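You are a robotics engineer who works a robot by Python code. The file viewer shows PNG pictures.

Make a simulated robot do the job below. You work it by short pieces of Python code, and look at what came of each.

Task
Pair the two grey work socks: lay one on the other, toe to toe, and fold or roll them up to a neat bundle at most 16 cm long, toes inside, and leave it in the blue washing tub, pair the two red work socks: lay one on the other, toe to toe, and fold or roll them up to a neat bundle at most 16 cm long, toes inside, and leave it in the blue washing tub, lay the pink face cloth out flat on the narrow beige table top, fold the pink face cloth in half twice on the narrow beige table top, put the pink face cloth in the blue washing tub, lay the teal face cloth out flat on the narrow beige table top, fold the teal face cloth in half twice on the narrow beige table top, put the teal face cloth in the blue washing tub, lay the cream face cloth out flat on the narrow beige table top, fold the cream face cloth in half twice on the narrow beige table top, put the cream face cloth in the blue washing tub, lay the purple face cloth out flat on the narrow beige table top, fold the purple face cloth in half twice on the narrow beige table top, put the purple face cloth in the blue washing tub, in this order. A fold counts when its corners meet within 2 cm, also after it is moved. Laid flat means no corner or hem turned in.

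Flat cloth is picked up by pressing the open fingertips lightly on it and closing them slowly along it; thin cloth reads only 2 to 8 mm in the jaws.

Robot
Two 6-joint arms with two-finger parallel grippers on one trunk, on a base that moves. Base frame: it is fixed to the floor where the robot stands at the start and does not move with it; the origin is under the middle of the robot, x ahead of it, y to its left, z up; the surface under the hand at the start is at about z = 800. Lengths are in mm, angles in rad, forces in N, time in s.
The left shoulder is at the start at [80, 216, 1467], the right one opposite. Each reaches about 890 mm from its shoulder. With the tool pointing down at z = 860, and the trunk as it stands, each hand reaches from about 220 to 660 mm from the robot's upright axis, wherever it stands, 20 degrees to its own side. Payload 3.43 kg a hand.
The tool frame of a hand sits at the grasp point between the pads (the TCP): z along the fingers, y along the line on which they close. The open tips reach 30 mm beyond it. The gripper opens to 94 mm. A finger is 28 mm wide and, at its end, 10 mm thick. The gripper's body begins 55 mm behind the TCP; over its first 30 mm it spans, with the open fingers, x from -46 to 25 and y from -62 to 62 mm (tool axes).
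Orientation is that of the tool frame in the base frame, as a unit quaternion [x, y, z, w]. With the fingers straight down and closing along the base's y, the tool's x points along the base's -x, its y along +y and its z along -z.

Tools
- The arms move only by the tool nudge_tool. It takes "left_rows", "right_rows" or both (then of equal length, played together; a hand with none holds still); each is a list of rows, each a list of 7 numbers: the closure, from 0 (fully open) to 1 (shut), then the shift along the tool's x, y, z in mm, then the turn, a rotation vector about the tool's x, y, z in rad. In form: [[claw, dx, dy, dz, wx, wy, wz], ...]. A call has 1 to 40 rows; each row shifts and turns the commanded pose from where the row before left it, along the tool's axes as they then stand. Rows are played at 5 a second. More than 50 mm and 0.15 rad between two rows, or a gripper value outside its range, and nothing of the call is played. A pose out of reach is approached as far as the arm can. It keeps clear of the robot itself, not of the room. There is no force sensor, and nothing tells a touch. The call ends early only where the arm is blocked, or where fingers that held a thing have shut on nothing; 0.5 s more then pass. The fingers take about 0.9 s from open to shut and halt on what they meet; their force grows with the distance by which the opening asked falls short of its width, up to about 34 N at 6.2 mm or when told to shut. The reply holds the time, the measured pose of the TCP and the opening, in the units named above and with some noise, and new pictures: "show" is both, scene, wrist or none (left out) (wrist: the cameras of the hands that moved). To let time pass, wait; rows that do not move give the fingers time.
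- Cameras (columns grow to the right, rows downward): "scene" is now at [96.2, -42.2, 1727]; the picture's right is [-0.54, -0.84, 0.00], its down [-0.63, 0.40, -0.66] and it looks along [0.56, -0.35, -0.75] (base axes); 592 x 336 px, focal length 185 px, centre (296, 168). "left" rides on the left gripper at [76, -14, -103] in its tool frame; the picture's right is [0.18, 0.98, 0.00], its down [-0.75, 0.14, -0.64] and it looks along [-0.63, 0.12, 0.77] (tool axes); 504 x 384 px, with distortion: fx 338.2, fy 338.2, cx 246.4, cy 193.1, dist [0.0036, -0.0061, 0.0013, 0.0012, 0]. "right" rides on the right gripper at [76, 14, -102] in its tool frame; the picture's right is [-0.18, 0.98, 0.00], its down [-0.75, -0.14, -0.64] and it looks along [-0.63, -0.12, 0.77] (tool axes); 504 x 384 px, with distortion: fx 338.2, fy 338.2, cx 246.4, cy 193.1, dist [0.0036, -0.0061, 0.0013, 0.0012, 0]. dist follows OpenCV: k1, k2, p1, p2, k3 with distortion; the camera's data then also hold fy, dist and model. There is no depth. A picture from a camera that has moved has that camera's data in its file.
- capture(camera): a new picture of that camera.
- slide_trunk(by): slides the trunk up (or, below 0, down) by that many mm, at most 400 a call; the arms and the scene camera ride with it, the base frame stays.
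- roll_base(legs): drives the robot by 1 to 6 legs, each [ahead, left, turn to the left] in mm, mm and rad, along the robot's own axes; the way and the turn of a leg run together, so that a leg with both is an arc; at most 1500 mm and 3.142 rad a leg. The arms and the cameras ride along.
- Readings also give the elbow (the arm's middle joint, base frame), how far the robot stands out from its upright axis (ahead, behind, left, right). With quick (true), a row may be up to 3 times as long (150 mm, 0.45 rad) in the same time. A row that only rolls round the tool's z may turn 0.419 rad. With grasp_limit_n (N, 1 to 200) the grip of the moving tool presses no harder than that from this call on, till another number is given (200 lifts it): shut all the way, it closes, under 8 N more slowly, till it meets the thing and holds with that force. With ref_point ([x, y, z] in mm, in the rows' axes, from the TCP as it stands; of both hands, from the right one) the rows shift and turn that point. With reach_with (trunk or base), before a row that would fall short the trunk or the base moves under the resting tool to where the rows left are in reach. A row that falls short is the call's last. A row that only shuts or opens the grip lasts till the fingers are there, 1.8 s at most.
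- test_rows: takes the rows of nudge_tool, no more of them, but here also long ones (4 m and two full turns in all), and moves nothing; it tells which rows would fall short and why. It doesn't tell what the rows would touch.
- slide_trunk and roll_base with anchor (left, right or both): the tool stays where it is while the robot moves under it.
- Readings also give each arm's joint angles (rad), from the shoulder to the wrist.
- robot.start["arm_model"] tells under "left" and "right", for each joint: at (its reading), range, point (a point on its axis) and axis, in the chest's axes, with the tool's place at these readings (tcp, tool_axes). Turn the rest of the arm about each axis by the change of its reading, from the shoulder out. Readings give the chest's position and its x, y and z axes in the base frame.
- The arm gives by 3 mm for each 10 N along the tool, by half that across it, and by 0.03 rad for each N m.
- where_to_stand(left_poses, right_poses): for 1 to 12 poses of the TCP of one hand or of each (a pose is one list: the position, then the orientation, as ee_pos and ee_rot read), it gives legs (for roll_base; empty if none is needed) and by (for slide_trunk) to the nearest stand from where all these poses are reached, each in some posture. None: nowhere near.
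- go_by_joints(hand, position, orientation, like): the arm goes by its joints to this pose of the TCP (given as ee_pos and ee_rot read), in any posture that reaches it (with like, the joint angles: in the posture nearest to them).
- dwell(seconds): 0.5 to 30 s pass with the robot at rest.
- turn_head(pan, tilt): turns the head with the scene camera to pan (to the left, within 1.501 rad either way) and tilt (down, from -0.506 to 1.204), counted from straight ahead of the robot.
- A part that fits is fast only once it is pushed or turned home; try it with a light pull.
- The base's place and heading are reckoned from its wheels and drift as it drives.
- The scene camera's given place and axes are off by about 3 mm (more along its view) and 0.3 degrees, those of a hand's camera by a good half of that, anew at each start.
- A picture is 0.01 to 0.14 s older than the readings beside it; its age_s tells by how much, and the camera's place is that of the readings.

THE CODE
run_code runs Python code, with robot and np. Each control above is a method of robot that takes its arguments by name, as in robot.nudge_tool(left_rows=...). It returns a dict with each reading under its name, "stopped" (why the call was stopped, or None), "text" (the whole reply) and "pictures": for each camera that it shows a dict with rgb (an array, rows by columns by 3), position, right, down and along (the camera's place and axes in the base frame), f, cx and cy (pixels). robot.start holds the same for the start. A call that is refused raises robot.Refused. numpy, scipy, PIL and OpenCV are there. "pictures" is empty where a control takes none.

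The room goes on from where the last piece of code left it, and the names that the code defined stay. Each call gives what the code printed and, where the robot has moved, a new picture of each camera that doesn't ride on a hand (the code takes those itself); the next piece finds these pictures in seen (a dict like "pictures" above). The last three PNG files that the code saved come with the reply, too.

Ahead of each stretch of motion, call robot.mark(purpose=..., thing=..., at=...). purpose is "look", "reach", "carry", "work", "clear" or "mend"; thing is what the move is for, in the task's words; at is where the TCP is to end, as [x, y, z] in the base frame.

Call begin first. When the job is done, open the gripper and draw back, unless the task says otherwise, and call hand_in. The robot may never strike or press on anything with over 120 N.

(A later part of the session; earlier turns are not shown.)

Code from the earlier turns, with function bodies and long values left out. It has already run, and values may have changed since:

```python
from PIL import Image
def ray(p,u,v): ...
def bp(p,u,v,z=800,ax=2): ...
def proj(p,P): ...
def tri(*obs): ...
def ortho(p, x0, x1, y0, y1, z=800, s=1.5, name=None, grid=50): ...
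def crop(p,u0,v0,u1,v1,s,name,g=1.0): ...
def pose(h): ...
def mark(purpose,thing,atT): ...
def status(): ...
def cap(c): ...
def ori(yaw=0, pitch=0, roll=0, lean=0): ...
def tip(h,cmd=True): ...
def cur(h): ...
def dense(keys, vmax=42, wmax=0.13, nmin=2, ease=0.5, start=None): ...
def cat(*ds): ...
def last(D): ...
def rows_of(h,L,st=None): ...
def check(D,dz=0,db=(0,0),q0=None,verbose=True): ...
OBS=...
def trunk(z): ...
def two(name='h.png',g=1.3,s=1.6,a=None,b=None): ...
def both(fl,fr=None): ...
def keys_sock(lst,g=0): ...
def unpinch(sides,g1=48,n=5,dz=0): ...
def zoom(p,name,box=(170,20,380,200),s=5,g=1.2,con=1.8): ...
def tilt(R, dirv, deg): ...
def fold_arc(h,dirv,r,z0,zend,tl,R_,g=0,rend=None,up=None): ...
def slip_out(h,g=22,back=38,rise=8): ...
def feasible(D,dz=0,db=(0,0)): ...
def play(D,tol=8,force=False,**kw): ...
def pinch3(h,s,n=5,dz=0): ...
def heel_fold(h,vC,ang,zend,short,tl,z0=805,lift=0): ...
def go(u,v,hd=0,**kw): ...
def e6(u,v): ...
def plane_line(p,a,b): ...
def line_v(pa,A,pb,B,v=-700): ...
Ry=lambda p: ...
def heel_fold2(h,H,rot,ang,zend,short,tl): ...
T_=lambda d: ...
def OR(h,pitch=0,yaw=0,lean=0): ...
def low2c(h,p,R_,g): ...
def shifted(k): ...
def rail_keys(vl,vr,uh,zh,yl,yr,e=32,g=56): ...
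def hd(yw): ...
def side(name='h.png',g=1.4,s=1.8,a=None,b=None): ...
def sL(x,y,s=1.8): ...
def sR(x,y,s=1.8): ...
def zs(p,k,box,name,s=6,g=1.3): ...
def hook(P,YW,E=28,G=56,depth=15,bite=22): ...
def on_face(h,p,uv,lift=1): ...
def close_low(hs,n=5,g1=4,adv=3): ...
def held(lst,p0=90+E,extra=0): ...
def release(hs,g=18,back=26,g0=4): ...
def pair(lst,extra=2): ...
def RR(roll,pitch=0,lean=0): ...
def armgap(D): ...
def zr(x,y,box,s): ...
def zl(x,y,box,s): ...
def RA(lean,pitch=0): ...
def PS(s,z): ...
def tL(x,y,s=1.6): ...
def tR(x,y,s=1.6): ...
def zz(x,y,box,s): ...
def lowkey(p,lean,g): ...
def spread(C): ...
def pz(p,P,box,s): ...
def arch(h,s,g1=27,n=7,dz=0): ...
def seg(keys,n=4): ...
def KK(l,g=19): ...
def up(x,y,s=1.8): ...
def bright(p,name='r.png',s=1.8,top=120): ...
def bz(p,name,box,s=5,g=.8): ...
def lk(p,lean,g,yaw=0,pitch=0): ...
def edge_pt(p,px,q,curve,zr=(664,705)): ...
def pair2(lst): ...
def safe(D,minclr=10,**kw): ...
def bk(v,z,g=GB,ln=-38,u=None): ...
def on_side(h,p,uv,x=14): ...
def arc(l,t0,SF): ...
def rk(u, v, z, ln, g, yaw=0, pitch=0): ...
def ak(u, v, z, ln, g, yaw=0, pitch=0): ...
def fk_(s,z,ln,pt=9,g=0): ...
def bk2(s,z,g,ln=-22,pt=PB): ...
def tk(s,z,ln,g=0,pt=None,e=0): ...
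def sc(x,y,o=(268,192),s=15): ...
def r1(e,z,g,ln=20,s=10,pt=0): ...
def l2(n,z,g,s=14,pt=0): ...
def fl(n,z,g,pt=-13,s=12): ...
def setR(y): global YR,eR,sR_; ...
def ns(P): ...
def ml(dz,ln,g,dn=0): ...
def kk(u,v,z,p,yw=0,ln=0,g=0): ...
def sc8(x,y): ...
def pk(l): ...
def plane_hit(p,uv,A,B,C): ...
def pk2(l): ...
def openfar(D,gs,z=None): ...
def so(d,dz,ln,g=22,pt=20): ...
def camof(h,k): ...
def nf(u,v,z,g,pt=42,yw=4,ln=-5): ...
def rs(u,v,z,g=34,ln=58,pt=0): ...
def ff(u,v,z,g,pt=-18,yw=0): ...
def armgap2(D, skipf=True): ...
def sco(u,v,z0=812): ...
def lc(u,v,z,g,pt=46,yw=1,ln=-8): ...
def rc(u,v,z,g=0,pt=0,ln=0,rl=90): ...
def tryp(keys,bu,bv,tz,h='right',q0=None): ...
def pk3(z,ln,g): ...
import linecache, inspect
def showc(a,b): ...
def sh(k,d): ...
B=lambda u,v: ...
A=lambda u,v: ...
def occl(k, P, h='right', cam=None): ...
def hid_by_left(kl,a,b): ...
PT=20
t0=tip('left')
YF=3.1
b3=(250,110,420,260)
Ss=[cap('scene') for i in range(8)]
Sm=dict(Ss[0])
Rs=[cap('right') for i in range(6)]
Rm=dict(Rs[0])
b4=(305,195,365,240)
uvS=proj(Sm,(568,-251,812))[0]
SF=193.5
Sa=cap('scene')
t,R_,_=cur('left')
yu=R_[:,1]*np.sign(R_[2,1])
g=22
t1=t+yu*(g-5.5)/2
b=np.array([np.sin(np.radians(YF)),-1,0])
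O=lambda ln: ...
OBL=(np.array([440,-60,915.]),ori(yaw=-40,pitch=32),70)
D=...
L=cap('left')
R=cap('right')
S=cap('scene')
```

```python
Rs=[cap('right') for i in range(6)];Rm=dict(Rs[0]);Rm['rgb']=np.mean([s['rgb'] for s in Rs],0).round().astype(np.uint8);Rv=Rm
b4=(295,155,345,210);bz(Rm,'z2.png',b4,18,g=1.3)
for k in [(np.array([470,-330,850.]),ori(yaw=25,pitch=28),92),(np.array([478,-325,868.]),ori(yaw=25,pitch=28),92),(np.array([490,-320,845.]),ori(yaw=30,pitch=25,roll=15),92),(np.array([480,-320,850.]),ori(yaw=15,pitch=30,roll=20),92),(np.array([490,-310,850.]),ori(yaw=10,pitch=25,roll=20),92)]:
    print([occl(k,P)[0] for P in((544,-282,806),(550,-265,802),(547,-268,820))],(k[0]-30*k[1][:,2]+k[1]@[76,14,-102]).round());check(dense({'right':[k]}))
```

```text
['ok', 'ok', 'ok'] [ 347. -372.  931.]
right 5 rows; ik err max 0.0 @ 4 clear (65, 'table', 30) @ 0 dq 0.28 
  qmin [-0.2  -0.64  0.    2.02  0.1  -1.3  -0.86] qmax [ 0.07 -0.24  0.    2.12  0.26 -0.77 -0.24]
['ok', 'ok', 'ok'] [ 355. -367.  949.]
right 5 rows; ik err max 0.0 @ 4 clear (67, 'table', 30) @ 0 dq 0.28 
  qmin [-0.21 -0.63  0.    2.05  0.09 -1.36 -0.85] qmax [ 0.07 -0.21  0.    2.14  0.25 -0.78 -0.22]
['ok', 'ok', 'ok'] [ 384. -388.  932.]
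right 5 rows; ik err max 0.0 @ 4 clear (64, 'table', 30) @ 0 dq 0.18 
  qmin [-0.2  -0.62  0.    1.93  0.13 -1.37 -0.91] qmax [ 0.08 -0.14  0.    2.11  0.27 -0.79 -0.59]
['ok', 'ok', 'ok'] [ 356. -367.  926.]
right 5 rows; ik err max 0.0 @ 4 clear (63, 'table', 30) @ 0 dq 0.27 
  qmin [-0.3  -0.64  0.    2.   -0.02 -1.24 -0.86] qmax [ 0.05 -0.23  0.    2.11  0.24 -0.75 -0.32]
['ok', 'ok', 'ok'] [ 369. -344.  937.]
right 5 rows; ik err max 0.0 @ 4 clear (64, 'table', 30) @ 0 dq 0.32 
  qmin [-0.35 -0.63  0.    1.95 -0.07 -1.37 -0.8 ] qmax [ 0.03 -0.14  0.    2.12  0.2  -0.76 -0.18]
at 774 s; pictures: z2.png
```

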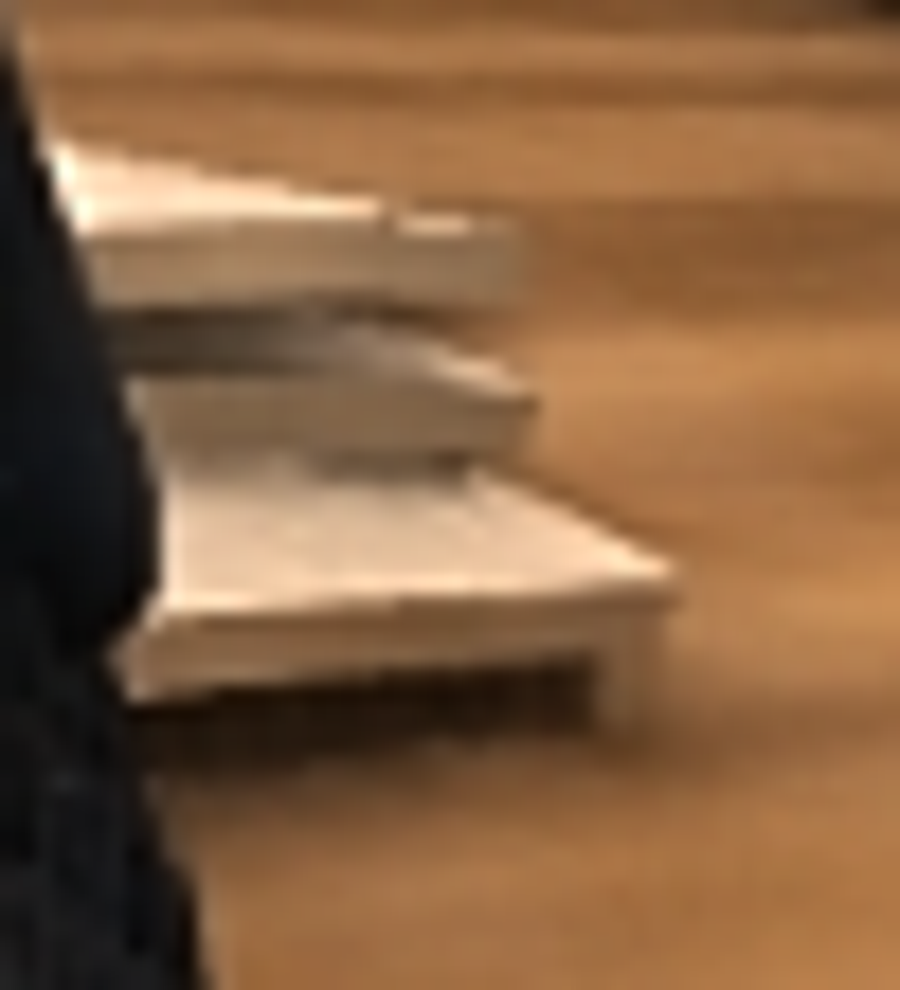

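```python
k=(np.array([492,-262,868.]),ori(yaw=6,pitch=12,lean=-3),92)
print([occl(k,P)[0] for P in((544,-282,806),(550,-265,802),(547,-268,820))])
mark('reach','cream face cloth',(497,-192,835))
D=dense({'right':[((440,-340,862),ori(pitch=29,yaw=9,roll=14),84),k]},vmax=38)
safe(D);Rs=[cap('right') for i in range(4)];R=dict(Rs[0]);R['rgb']=np.mean([s['rgb'] for s in Rs],0).round().astype(np.uint8);bright(R)
uv=proj(R,(546,-272,812))[0].round().astype(int);b5=(uv[0]-40,uv[1]-30,uv[0]+40,uv[1]+40);bz(R,'z.png',b5,12,g=1.5);print(b5)
```

```text
['ok', 'ok', 'ok']
right 8 rows; ik err max 0.0 @ 5 clear (68, 'table', 30) @ 0 dq 0.34 
  qmin [-0.48 -0.64  0.    1.82 -0.13 -1.72 -0.82] qmax [ 0.06  0.08  0.    2.16  0.23 -0.77  0.34]
armgap (107, 7)
right tip [ 491.4 -260.9  868. ] err [-0.6  1.2 -0. ] 0.007 gap 92.2 t 775.7
(np.int64(199), np.int64(109), np.int64(279), np.int64(179))
at 776 s; pictures: scene, r.png, z.png
```

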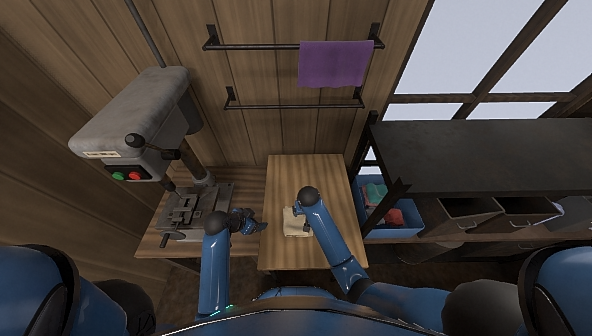

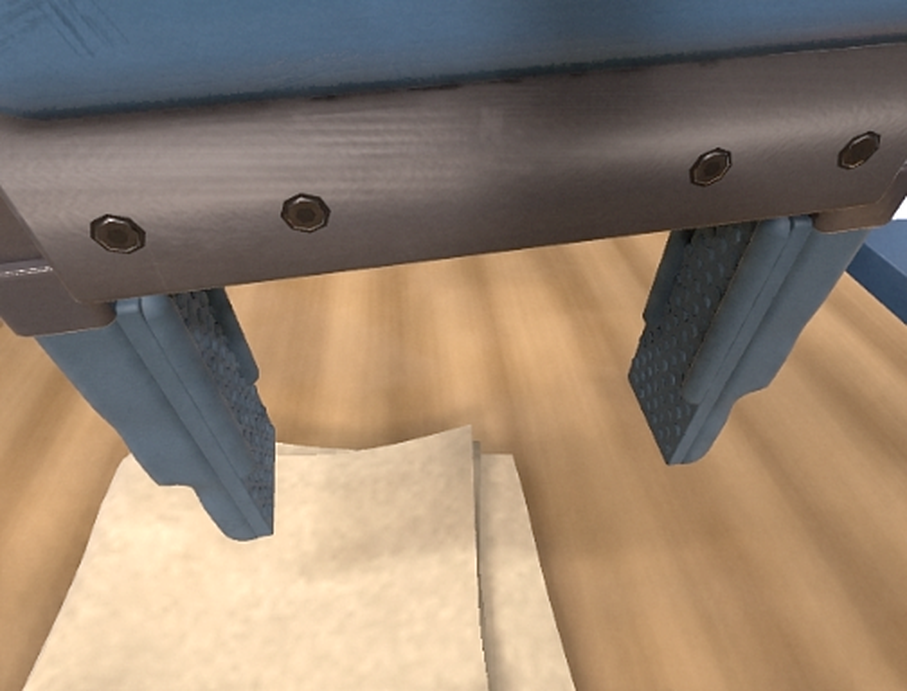

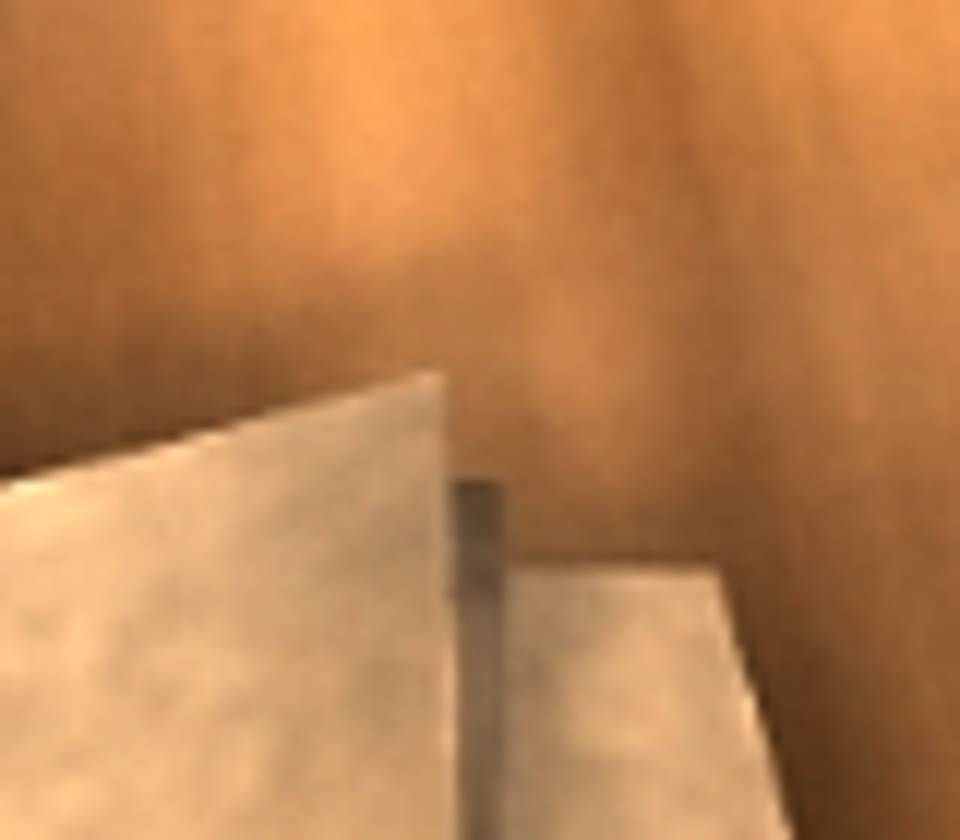

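```python
C=[]
for nm,a,b in(('L4',(441,371),(520,225)),('L3',(503,481),(535,400)),('L2',(718,568),(678,575))):
    X,e=tri((R,*zz(*a,b5,12)),(Rv,*zz(*b,b4,18)));print(nm,X.round(1),e);C.append(X-[0,0,2])
C.append(np.r_[C[2][:2]+[7,15.3],802]);spread(C)
ortho(R,400,570,-310,-130,818,5,'o.png',grid=20)
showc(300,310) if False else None
```

```text
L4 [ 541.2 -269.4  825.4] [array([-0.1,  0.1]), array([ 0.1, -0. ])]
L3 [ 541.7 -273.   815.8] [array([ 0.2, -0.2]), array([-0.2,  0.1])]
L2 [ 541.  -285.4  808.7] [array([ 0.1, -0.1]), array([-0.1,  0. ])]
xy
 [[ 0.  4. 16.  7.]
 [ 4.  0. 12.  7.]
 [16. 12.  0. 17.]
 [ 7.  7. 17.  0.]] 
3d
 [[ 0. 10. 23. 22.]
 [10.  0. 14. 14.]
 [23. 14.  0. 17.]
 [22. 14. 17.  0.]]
at 776 s; pictures: o.png
```

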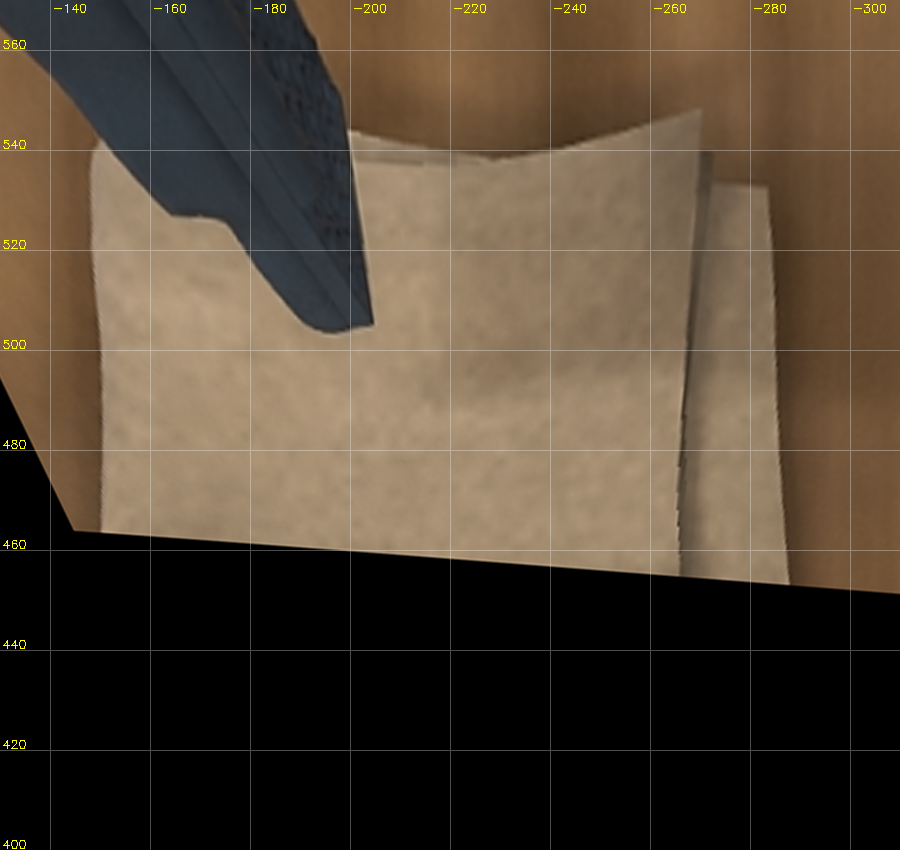

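```python
path=KK([(480,-262,898,9,-4),(425,-330,905,18,-4),(378,-430,905,24,-4),(350,-540,902,27,-4),(358,-650,898,30,-4),(430,-720,892,34,-4),(510,-745,880,32,-4),(548,-755,835,24,-4),(552,-755,775,14,-4),(552,-699,712,8,-4)],17)
for dz in(0,-60,-110,-160):
    print(dz);check({'right':seg([cur('right')]+path,3)},dz=dz)
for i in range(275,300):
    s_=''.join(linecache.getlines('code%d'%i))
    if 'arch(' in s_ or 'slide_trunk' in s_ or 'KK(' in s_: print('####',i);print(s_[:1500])
```

```text
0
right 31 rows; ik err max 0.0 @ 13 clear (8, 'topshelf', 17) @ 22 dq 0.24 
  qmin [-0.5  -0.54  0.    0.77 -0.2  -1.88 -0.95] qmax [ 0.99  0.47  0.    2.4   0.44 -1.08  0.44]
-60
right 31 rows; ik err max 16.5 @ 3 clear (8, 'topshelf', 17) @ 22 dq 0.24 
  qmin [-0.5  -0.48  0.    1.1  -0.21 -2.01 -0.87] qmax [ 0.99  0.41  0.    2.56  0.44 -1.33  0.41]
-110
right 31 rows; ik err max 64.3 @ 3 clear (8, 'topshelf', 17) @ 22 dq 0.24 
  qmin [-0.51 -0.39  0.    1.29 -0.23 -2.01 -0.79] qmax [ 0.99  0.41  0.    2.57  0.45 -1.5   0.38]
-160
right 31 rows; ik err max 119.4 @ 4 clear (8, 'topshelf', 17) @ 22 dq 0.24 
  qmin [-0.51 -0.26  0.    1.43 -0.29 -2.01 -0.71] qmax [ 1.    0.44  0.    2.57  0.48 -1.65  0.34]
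at 776 s; pictures: none, as the robot has not moved
```

```python
Rg=ori(yaw=1.5,lean=-6.5);cg=np.array([491,-193,0.])
D=dense({'right':[(cg+[0,-12,848],ori(yaw=2.5,pitch=3,lean=-6),92),(cg+[0,0,820],Rg,92),(cg+[0,0,804.5],Rg,92)]},vmax=[30,14,7])
safe(D);La=cap('left');Ra=cap('right');two('h0.png',a=La,b=Ra)
play(arch('right',-1))
L=cap('left');R=cap('right');two()
```

```text
right 8 rows; ik err max 0.0 @ 1 clear (80, 'table', 30) @ 7 dq 0.14 
  qmin [-0.61  0.13  0.    1.32 -0.13 -1.79  0.39] qmax [-0.52  0.31  0.    1.75 -0.1  -1.69  0.57]
armgap (44, 7)
right tip [ 491.1 -191.6  807.3] err [0.1 1.6 2.8] 0.009 gap 92.2 t 777.6
right tip [ 492.2 -222.9  811.9] err [0.1 2.4 3.7] 0.008 gap 17.3 t 779.8
at 780 s; pictures: scene, h0.png, h.png
```

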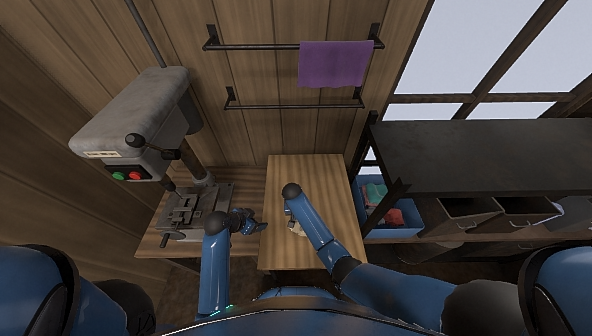

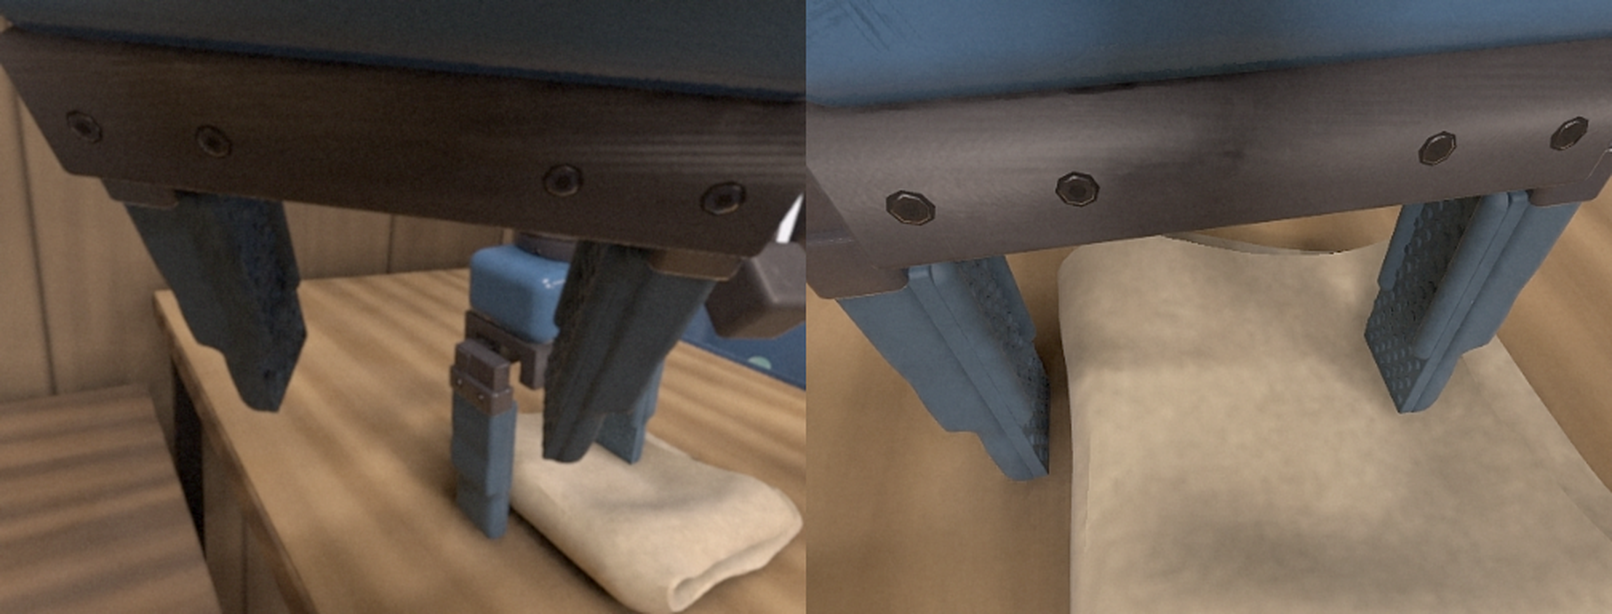

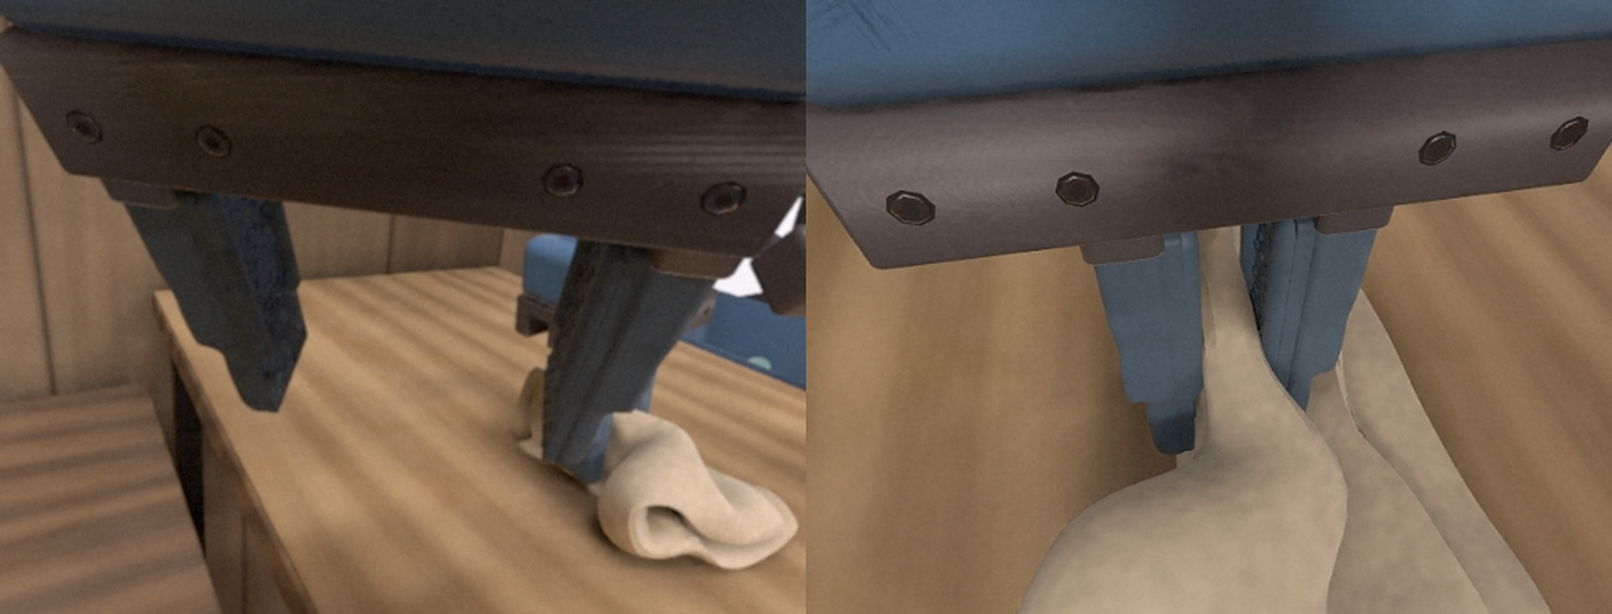

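```python
t,Rg,_=cur('right')
mark('carry','cream face cloth',(550,-699,742))
safe(dense({'right':[(t+[0,0,18],Rg,0),(t+[-2,0,46],ori(yaw=1,lean=-4),0),(np.array([480,-245,885.]),ori(lean=-4,pitch=5),0),(np.array([455,-295,900.]),ori(lean=-4,pitch=12),0)]},vmax=[11,14,20,28]))
L=cap('left');R=cap('right');S=cap('scene');two();crop({'rgb':L['rgb'][::-1,::-1]},320,150,504,360,5,'z.png',1.3);crop(S,270,190,370,270,10,'s.png',1.3)
```

```text
right 9 rows; ik err max 0.0 @ 0 clear (88, 'table', 24) @ 0 dq 0.12 
  qmin [-0.54 -0.01  0.    1.42 -0.16 -1.89  0.4 ] qmax [-0.47  0.26  0.    2.03 -0.07 -1.73  0.5 ]
armgap (72, 0)
right tip [ 454.1 -294.3  900.2] err [-0.9  0.7  0.2] 0.0 gap 16.2 t 782.1
at 782 s; pictures: scene, h.png, z.png, s.png
```

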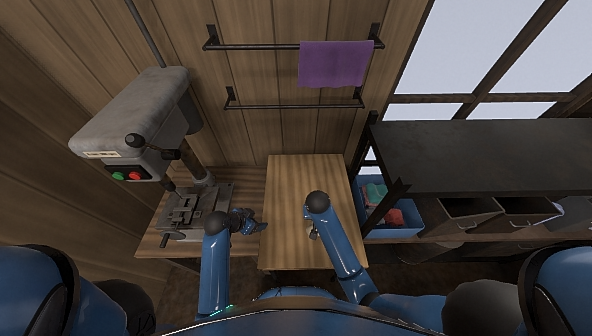

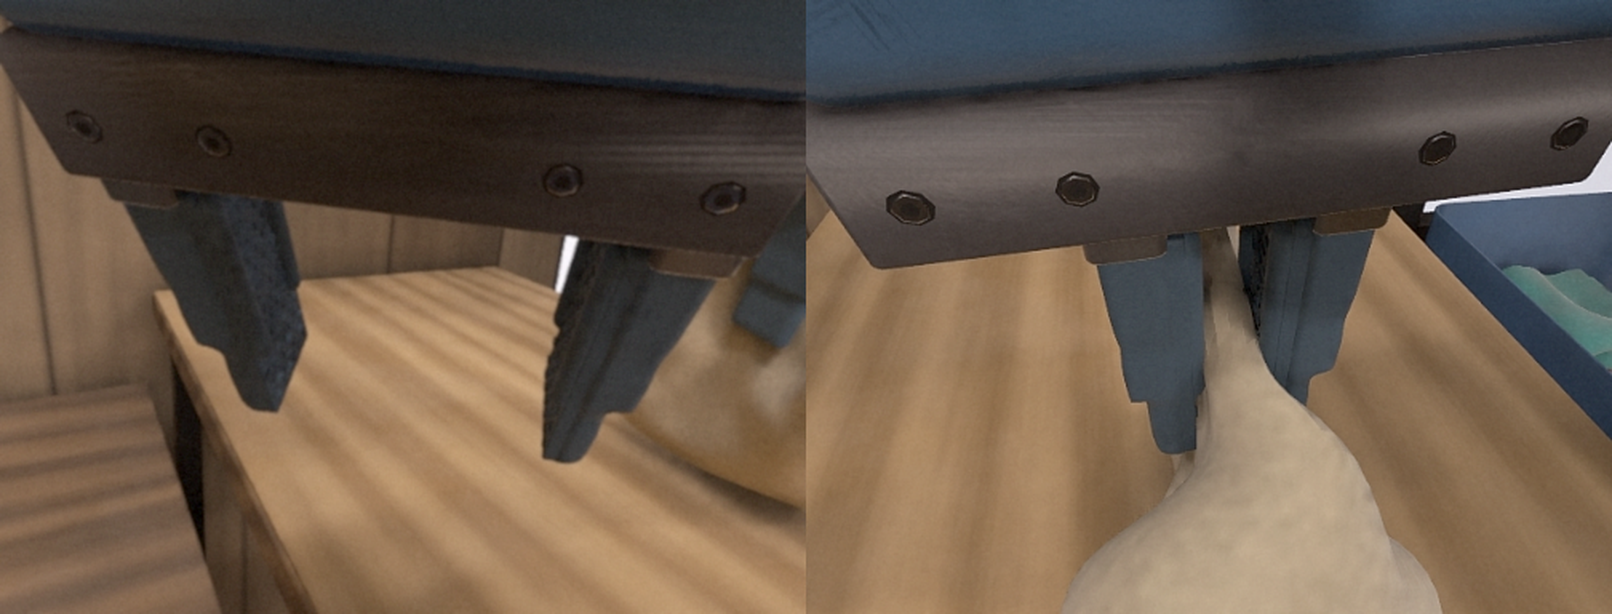

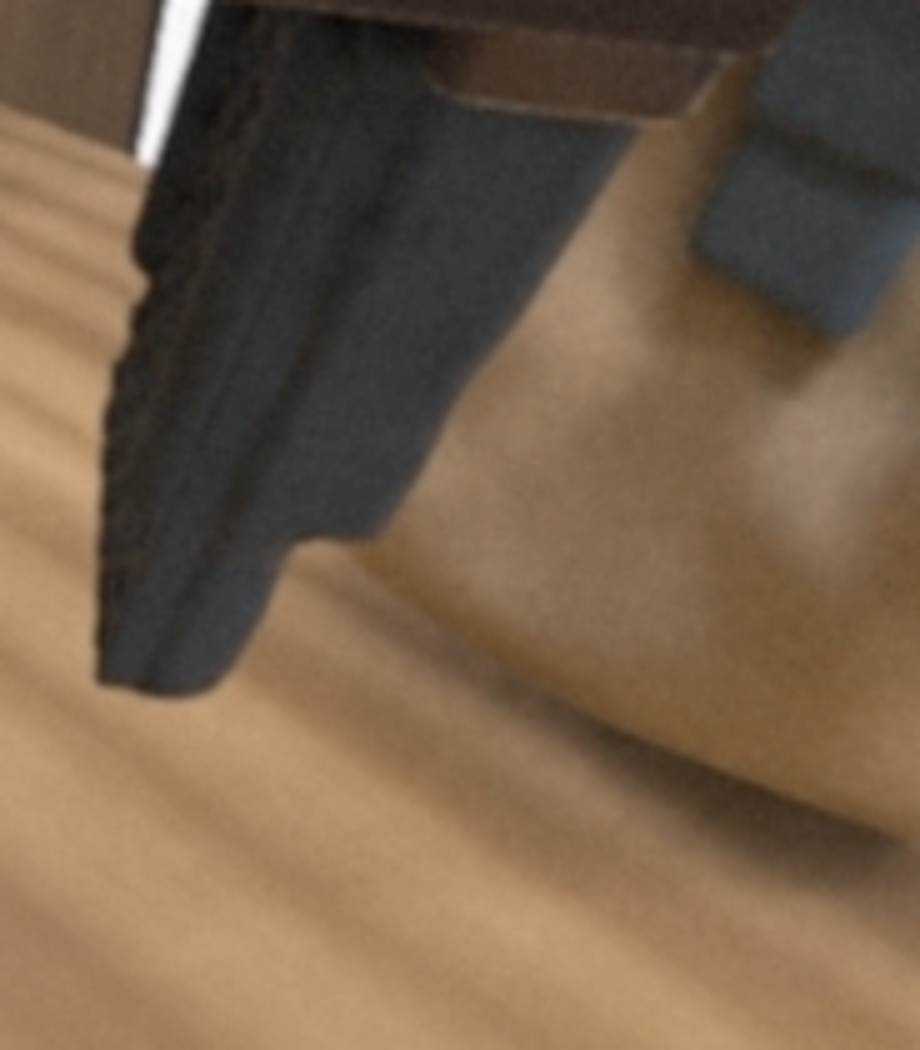

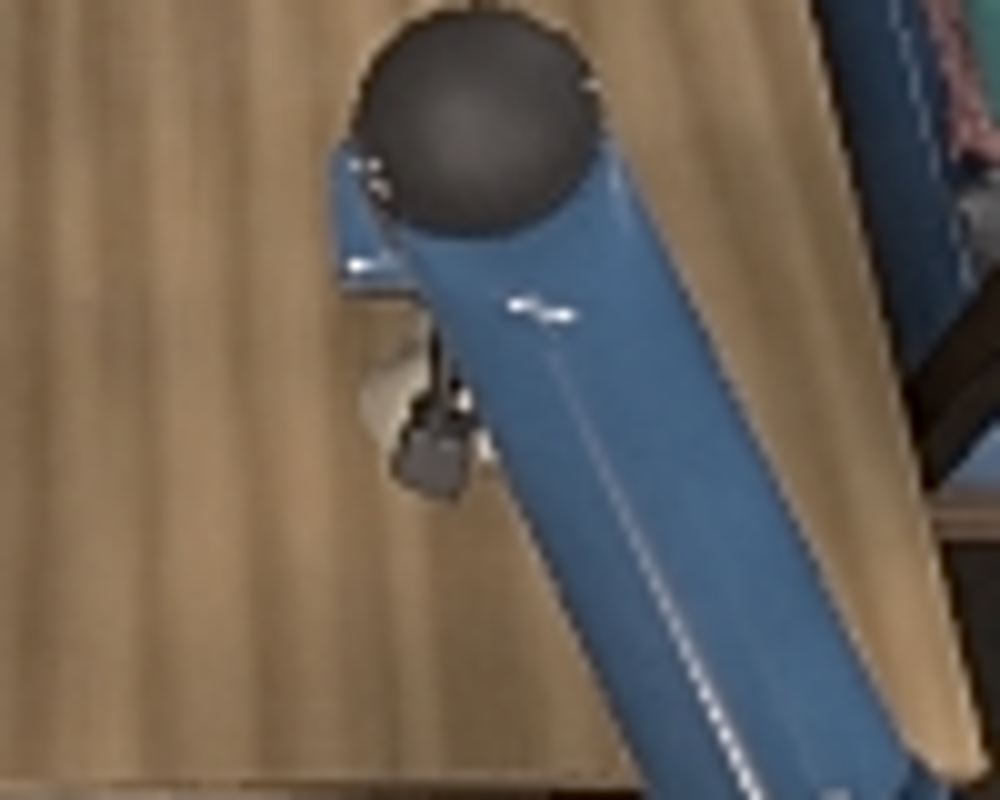

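```python
def bclear(Ls):
    best=(1e9,)
    for i,(t,R_,g) in enumerate(Ls):
        for x,z in((-56,66),(-56,-30),(0,72),(88,55),(88,-20)):
            for y in(-25,0,22):
                pp=np.array(t)+R_@[x,y,z]
                for nm,lo,hi in OBS:
                    dd=np.linalg.norm(np.maximum(0,np.maximum(np.array(lo)-pp,pp-np.array(hi))))
                    if dd<best[0]:best=(round(dd),nm,i,x,z)
    return best
def KY(l,g=0): return [(np.array([u,v,z],float),ori(pitch=p,lean=ln,yaw=yw),g) for u,v,z,p,ln,yw in l]
for keys in ([(395,-370,905,20,-4,-8),(345,-450,900,22,-4,-22),(328,-540,897,23,-4,-28),(345,-635,895,27,-4,-22),(420,-705,892,33,-4,-10),(505,-735,886,37,-4,-3),(545,-745,855,32,-4,0),(552,-752,815,24,-4,0)],
             [(395,-370,905,20,-4,-5),(345,-450,898,22,-4,-12),(322,-540,893,22,-4,-15),(340,-635,892,27,-4,-12),(420,-705,892,33,-4,-6),(505,-735,886,37,-4,-2),(545,-745,855,32,-4,0),(552,-752,815,24,-4,0)]):
    D=dense({'right':KY(keys)},vmax=34);check(D);print(bclear(D['right']))
    print(robot.test_rows(right_rows=rows_of('right',D['right'])[0])['text'][:300])
```

```text
right 21 rows; ik err max 0.0 @ 10 clear (17, 'topshelf', 17) @ 18 dq 0.2 
  qmin [-0.46 -0.57  0.    1.29 -0.26 -1.83 -0.82] qmax [ 0.9   0.31  0.    2.41  0.41 -1.24  0.51]
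(10, 'tubF', 16, 88, 55)
right hand would fall short: row 9, 10, 11, 12, 13, 14, 15, 16, 17, 18, 19, 20, 21 (row 9: the arm would meet the robot's body; short by 11.0 mm and 0.0 rad; another posture of the arm reaches the last pose; with reach_with the robot looks for a place from which the rows are in reach)
right 21 rows; ik err max 0.0 @ 9 clear (17, 'topshelf', 17) @ 18 dq 0.22 
  qmin [-0.46 -0.6   0.    1.29 -0.21 -1.83 -0.83] qmax [ 0.95  0.31  0.    2.42  0.42 -1.24  0.4 ]
(11, 'tubF', 16, 88, 55)
right hand would fall short: row 9, 10, 11, 12, 13, 14, 15, 16, 17, 18, 19, 20 (row 9: the arm would meet the robot's body; short by 33.0 mm and 0.017 rad; another posture of the arm reaches the last pose; with reach_with the robot looks for a place from which the rows are in reach)
at 783 s; pictures: scene
```

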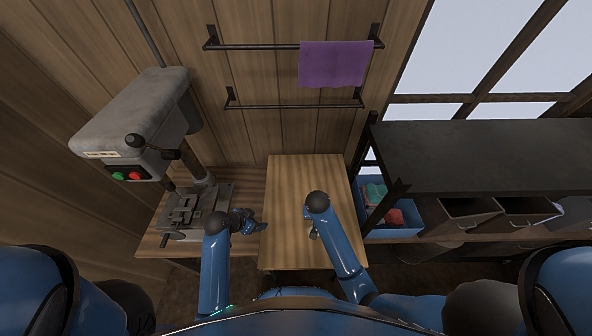

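```python
D=dense({'right':KY([(395,-355,905,22,-4,0),(352,-415,900,27,-4,0)])},vmax=30);print(bclear(D['right']))
safe(D)
r=go(0,-470);print(r['stopped']);status();S=cap('scene');R=cap('right');bright(R);crop(S,300,150,410,260,9,'s.png',1.6)
```

```text
(10, 'table', 6, 88, 55)
right 7 rows; ik err max 0.0 @ 5 clear (85, 'post', 20) @ 5 dq 0.1 
  qmin [-0.47 -0.61  0.    2.08 -0.21 -1.82  0.19] qmax [-0.21 -0.07  0.    2.41 -0.16 -1.36  0.4 ]
armgap (134, 0)
right tip [ 351.3 -413.1  900.3] err [-0.6  2.   0.3] 0.005 gap 16.2 t 785.0
base (array([  -4.53623543, -464.28640145]), -0.0010000000000000009) t 787.7
None
t 787.7 base [  -5. -464.] -0.001 chest z 1389.8
left [ 397.3 -297.2  940. ] z [ 0.41 -0.34 -0.85] y [0.64 0.77 0.  ] gap 70.2 q [0.087, -0.304, 0.0, 2.246, 0.382, -1.529, -0.719] elb [   6. -254. 1033.]
right [ 308.5 -661.1  926.6] z [ 0.45 -0.06 -0.89] y [-0.    1.   -0.07] gap 16.2 q [-0.225, -0.606, 0.0, 2.414, -0.166, -1.365, 0.206] elb [ -93. -718. 1071.]
at 788 s; pictures: scene, r.png, s.png
```

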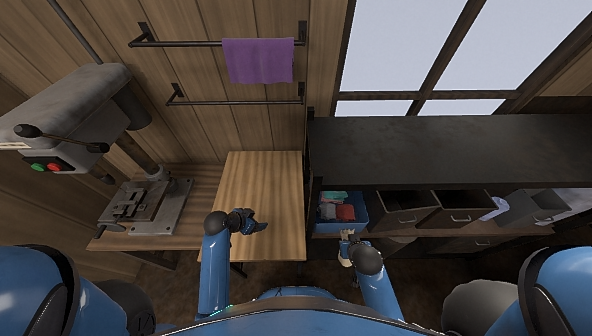

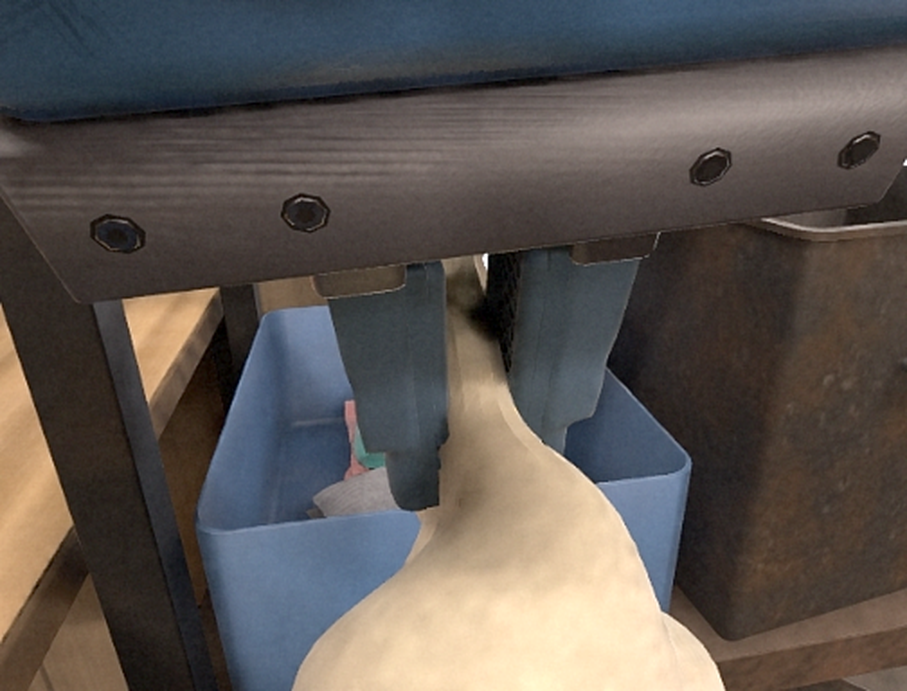

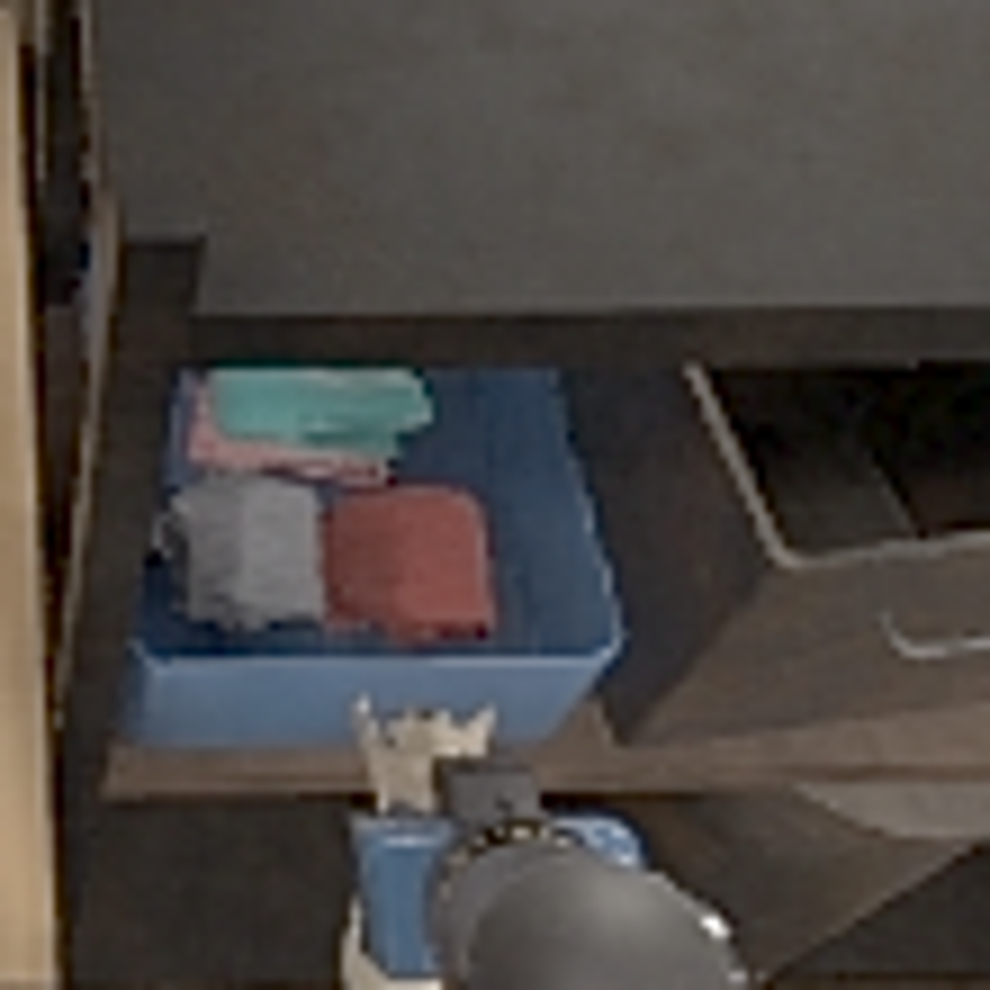

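```python
Ss=[cap('scene') for i in range(8)];Sm=dict(Ss[0]);Sm['rgb']=np.mean([s['rgb'] for s in Ss],0).round().astype(np.uint8)
crop(Sm,330,220,365,250,30,'s.png',1.3)
t,R_=pose('right');tp=t+30*R_[:,2]
def in_tool(p,uv,ax,val):
    o,d_=ray(p,*uv);n=R_[:,ax];X=o+d_*((tp+val*n-o)@n)/(d_@n);return (R_.T@(X-tp)).round()
for q in((362,700),(490,712),(410,712),(450,712)): print(q,[in_tool(Sm,sc(*q,(300,150),9),0,x).tolist() for x in(-45,-55)])
ortho(Sm,440,720,-840,-550,698,3.4,'o.png')
print([bp(Sm,*sc(*q,(300,150),9),783).round() for q in((150,660),(612,655))],[bp(R,*up(*q),783).round() for q in((205,530),(688,470),(268,315))])
```

```text
(362, 700) [[-45.0, 6.0, 115.0], [-55.0, 20.0, 28.0]]
(490, 712) [[-45.0, -43.0, 55.0], [-55.0, -24.0, -27.0]]
(410, 712) [[-45.0, -7.0, 63.0], [-55.0, 8.0, -20.0]]
(450, 712) [[-45.0, -25.0, 59.0], [-55.0, -8.0, -23.0]]
[array([ 449., -560.,  783.]), array([ 451., -808.,  783.])] [array([ 452., -555.,  783.]), array([ 455., -812.,  783.]), array([ 762., -547.,  783.])]
at 788 s; pictures: s.png, o.png
```

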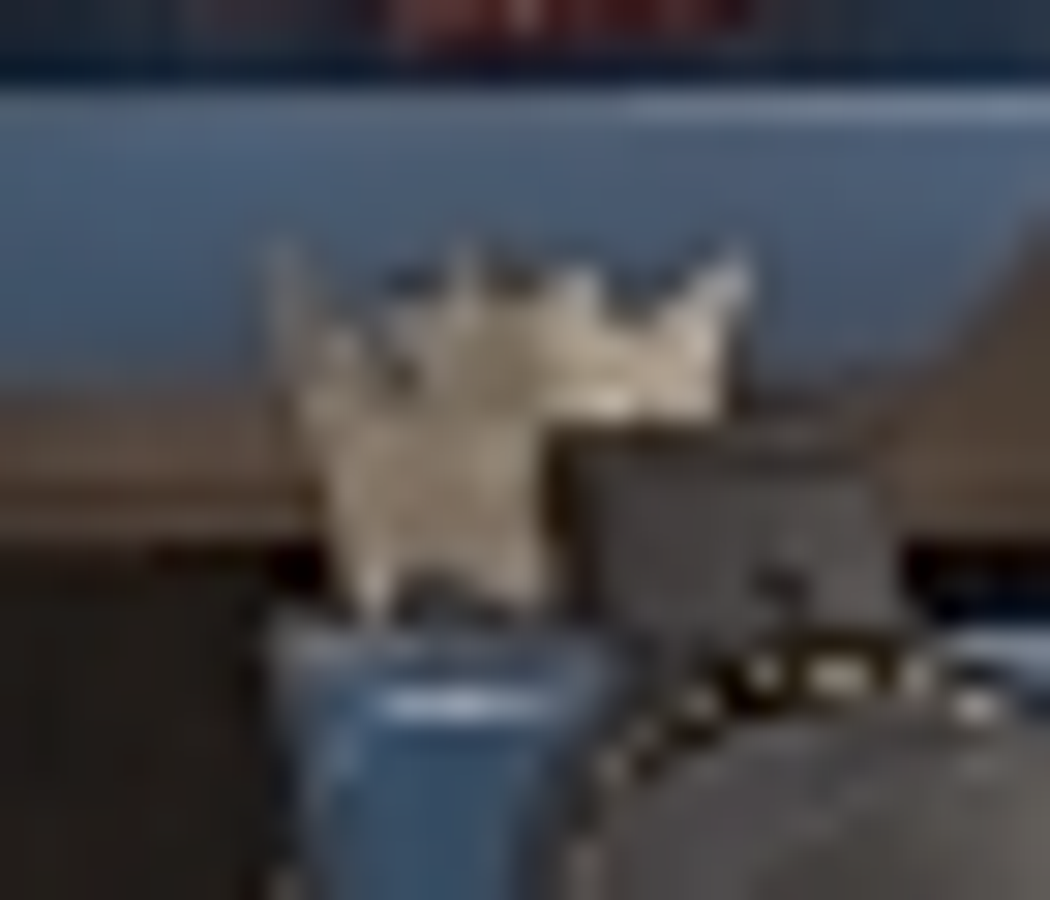

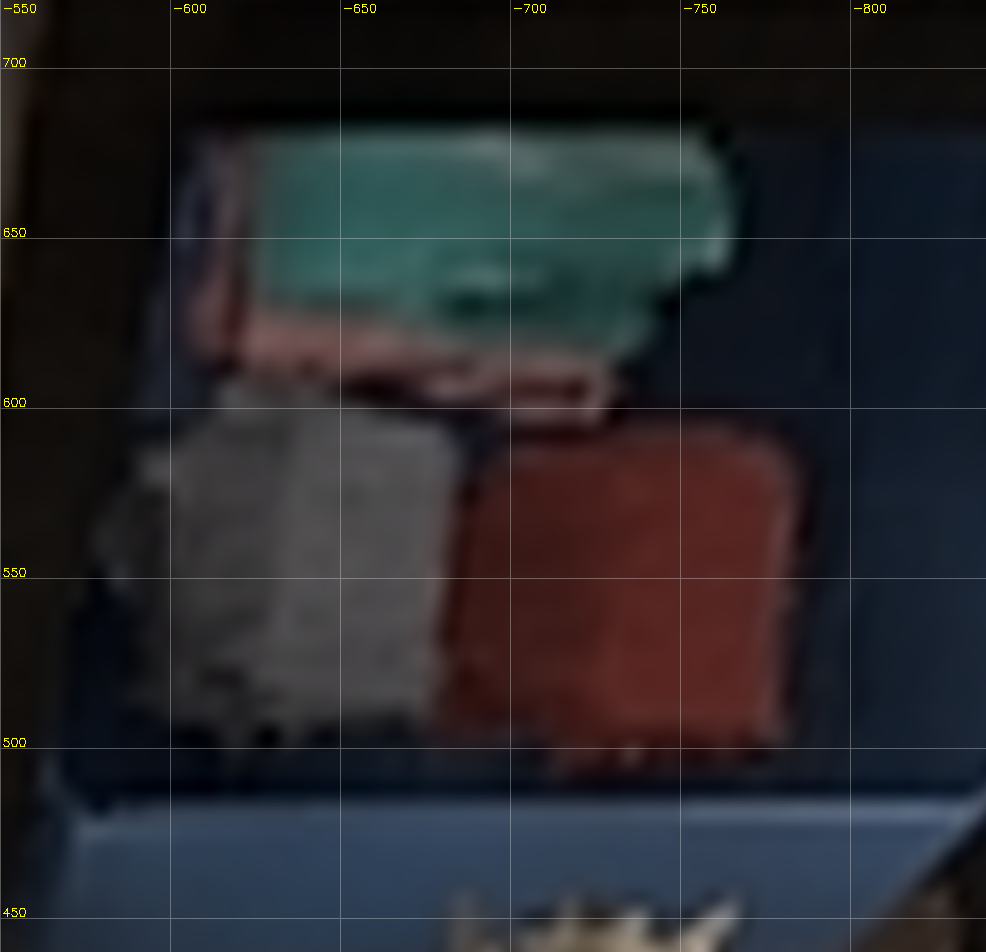

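```python
D=dense({'right':KY([(400,-680,897,34,-4,0),(505,-700,891,39,-5,0),(552,-722,860,33,-8,0),(559,-734,817,22,-13,0),(558,-738,780,9,-18,0)])},vmax=[36,36,30,26,20]);print(bclear(D['right']))
D2=dense({'right':KY([(557,-731,758,3,-18,0),(557,-717,736,0,-14,0),(557,-704,721,0,-9,0),(557,-699,713,0,-6.5,0)])},vmax=[13,12,11,8],start=last(D));check(cat(D,D2))
safe(D);S=cap('scene');R=cap('right');bright(R);crop(S,300,150,410,260,9,'s.png',1.6)
```

```text
(10, 'tubF', 11, 88, -20)
right 20 rows; ik err max 0.0 @ 10 clear (16, 'topshelf', 17) @ 6 dq 0.15 
  qmin [-0.18 -0.58  0.    0.83 -0.32 -1.4  -0.07] qmax [ 0.04  0.44  0.    2.39 -0.06 -1.15  0.16]
right 12 rows; ik err max 0.0 @ 10 clear (16, 'topshelf', 17) @ 6 dq 0.15 
  qmin [-0.18 -0.58  0.    1.28 -0.32 -1.39 -0.07] qmax [ 0.04  0.25  0.    2.39 -0.06 -1.15  0.16]
armgap (252, 0)
right tip [ 558.5 -736.8  780.5] err [0.6 1.3 0.5] 0.004 gap 16.2 t 790.9
at 791 s; pictures: scene, r.png, s.png
```

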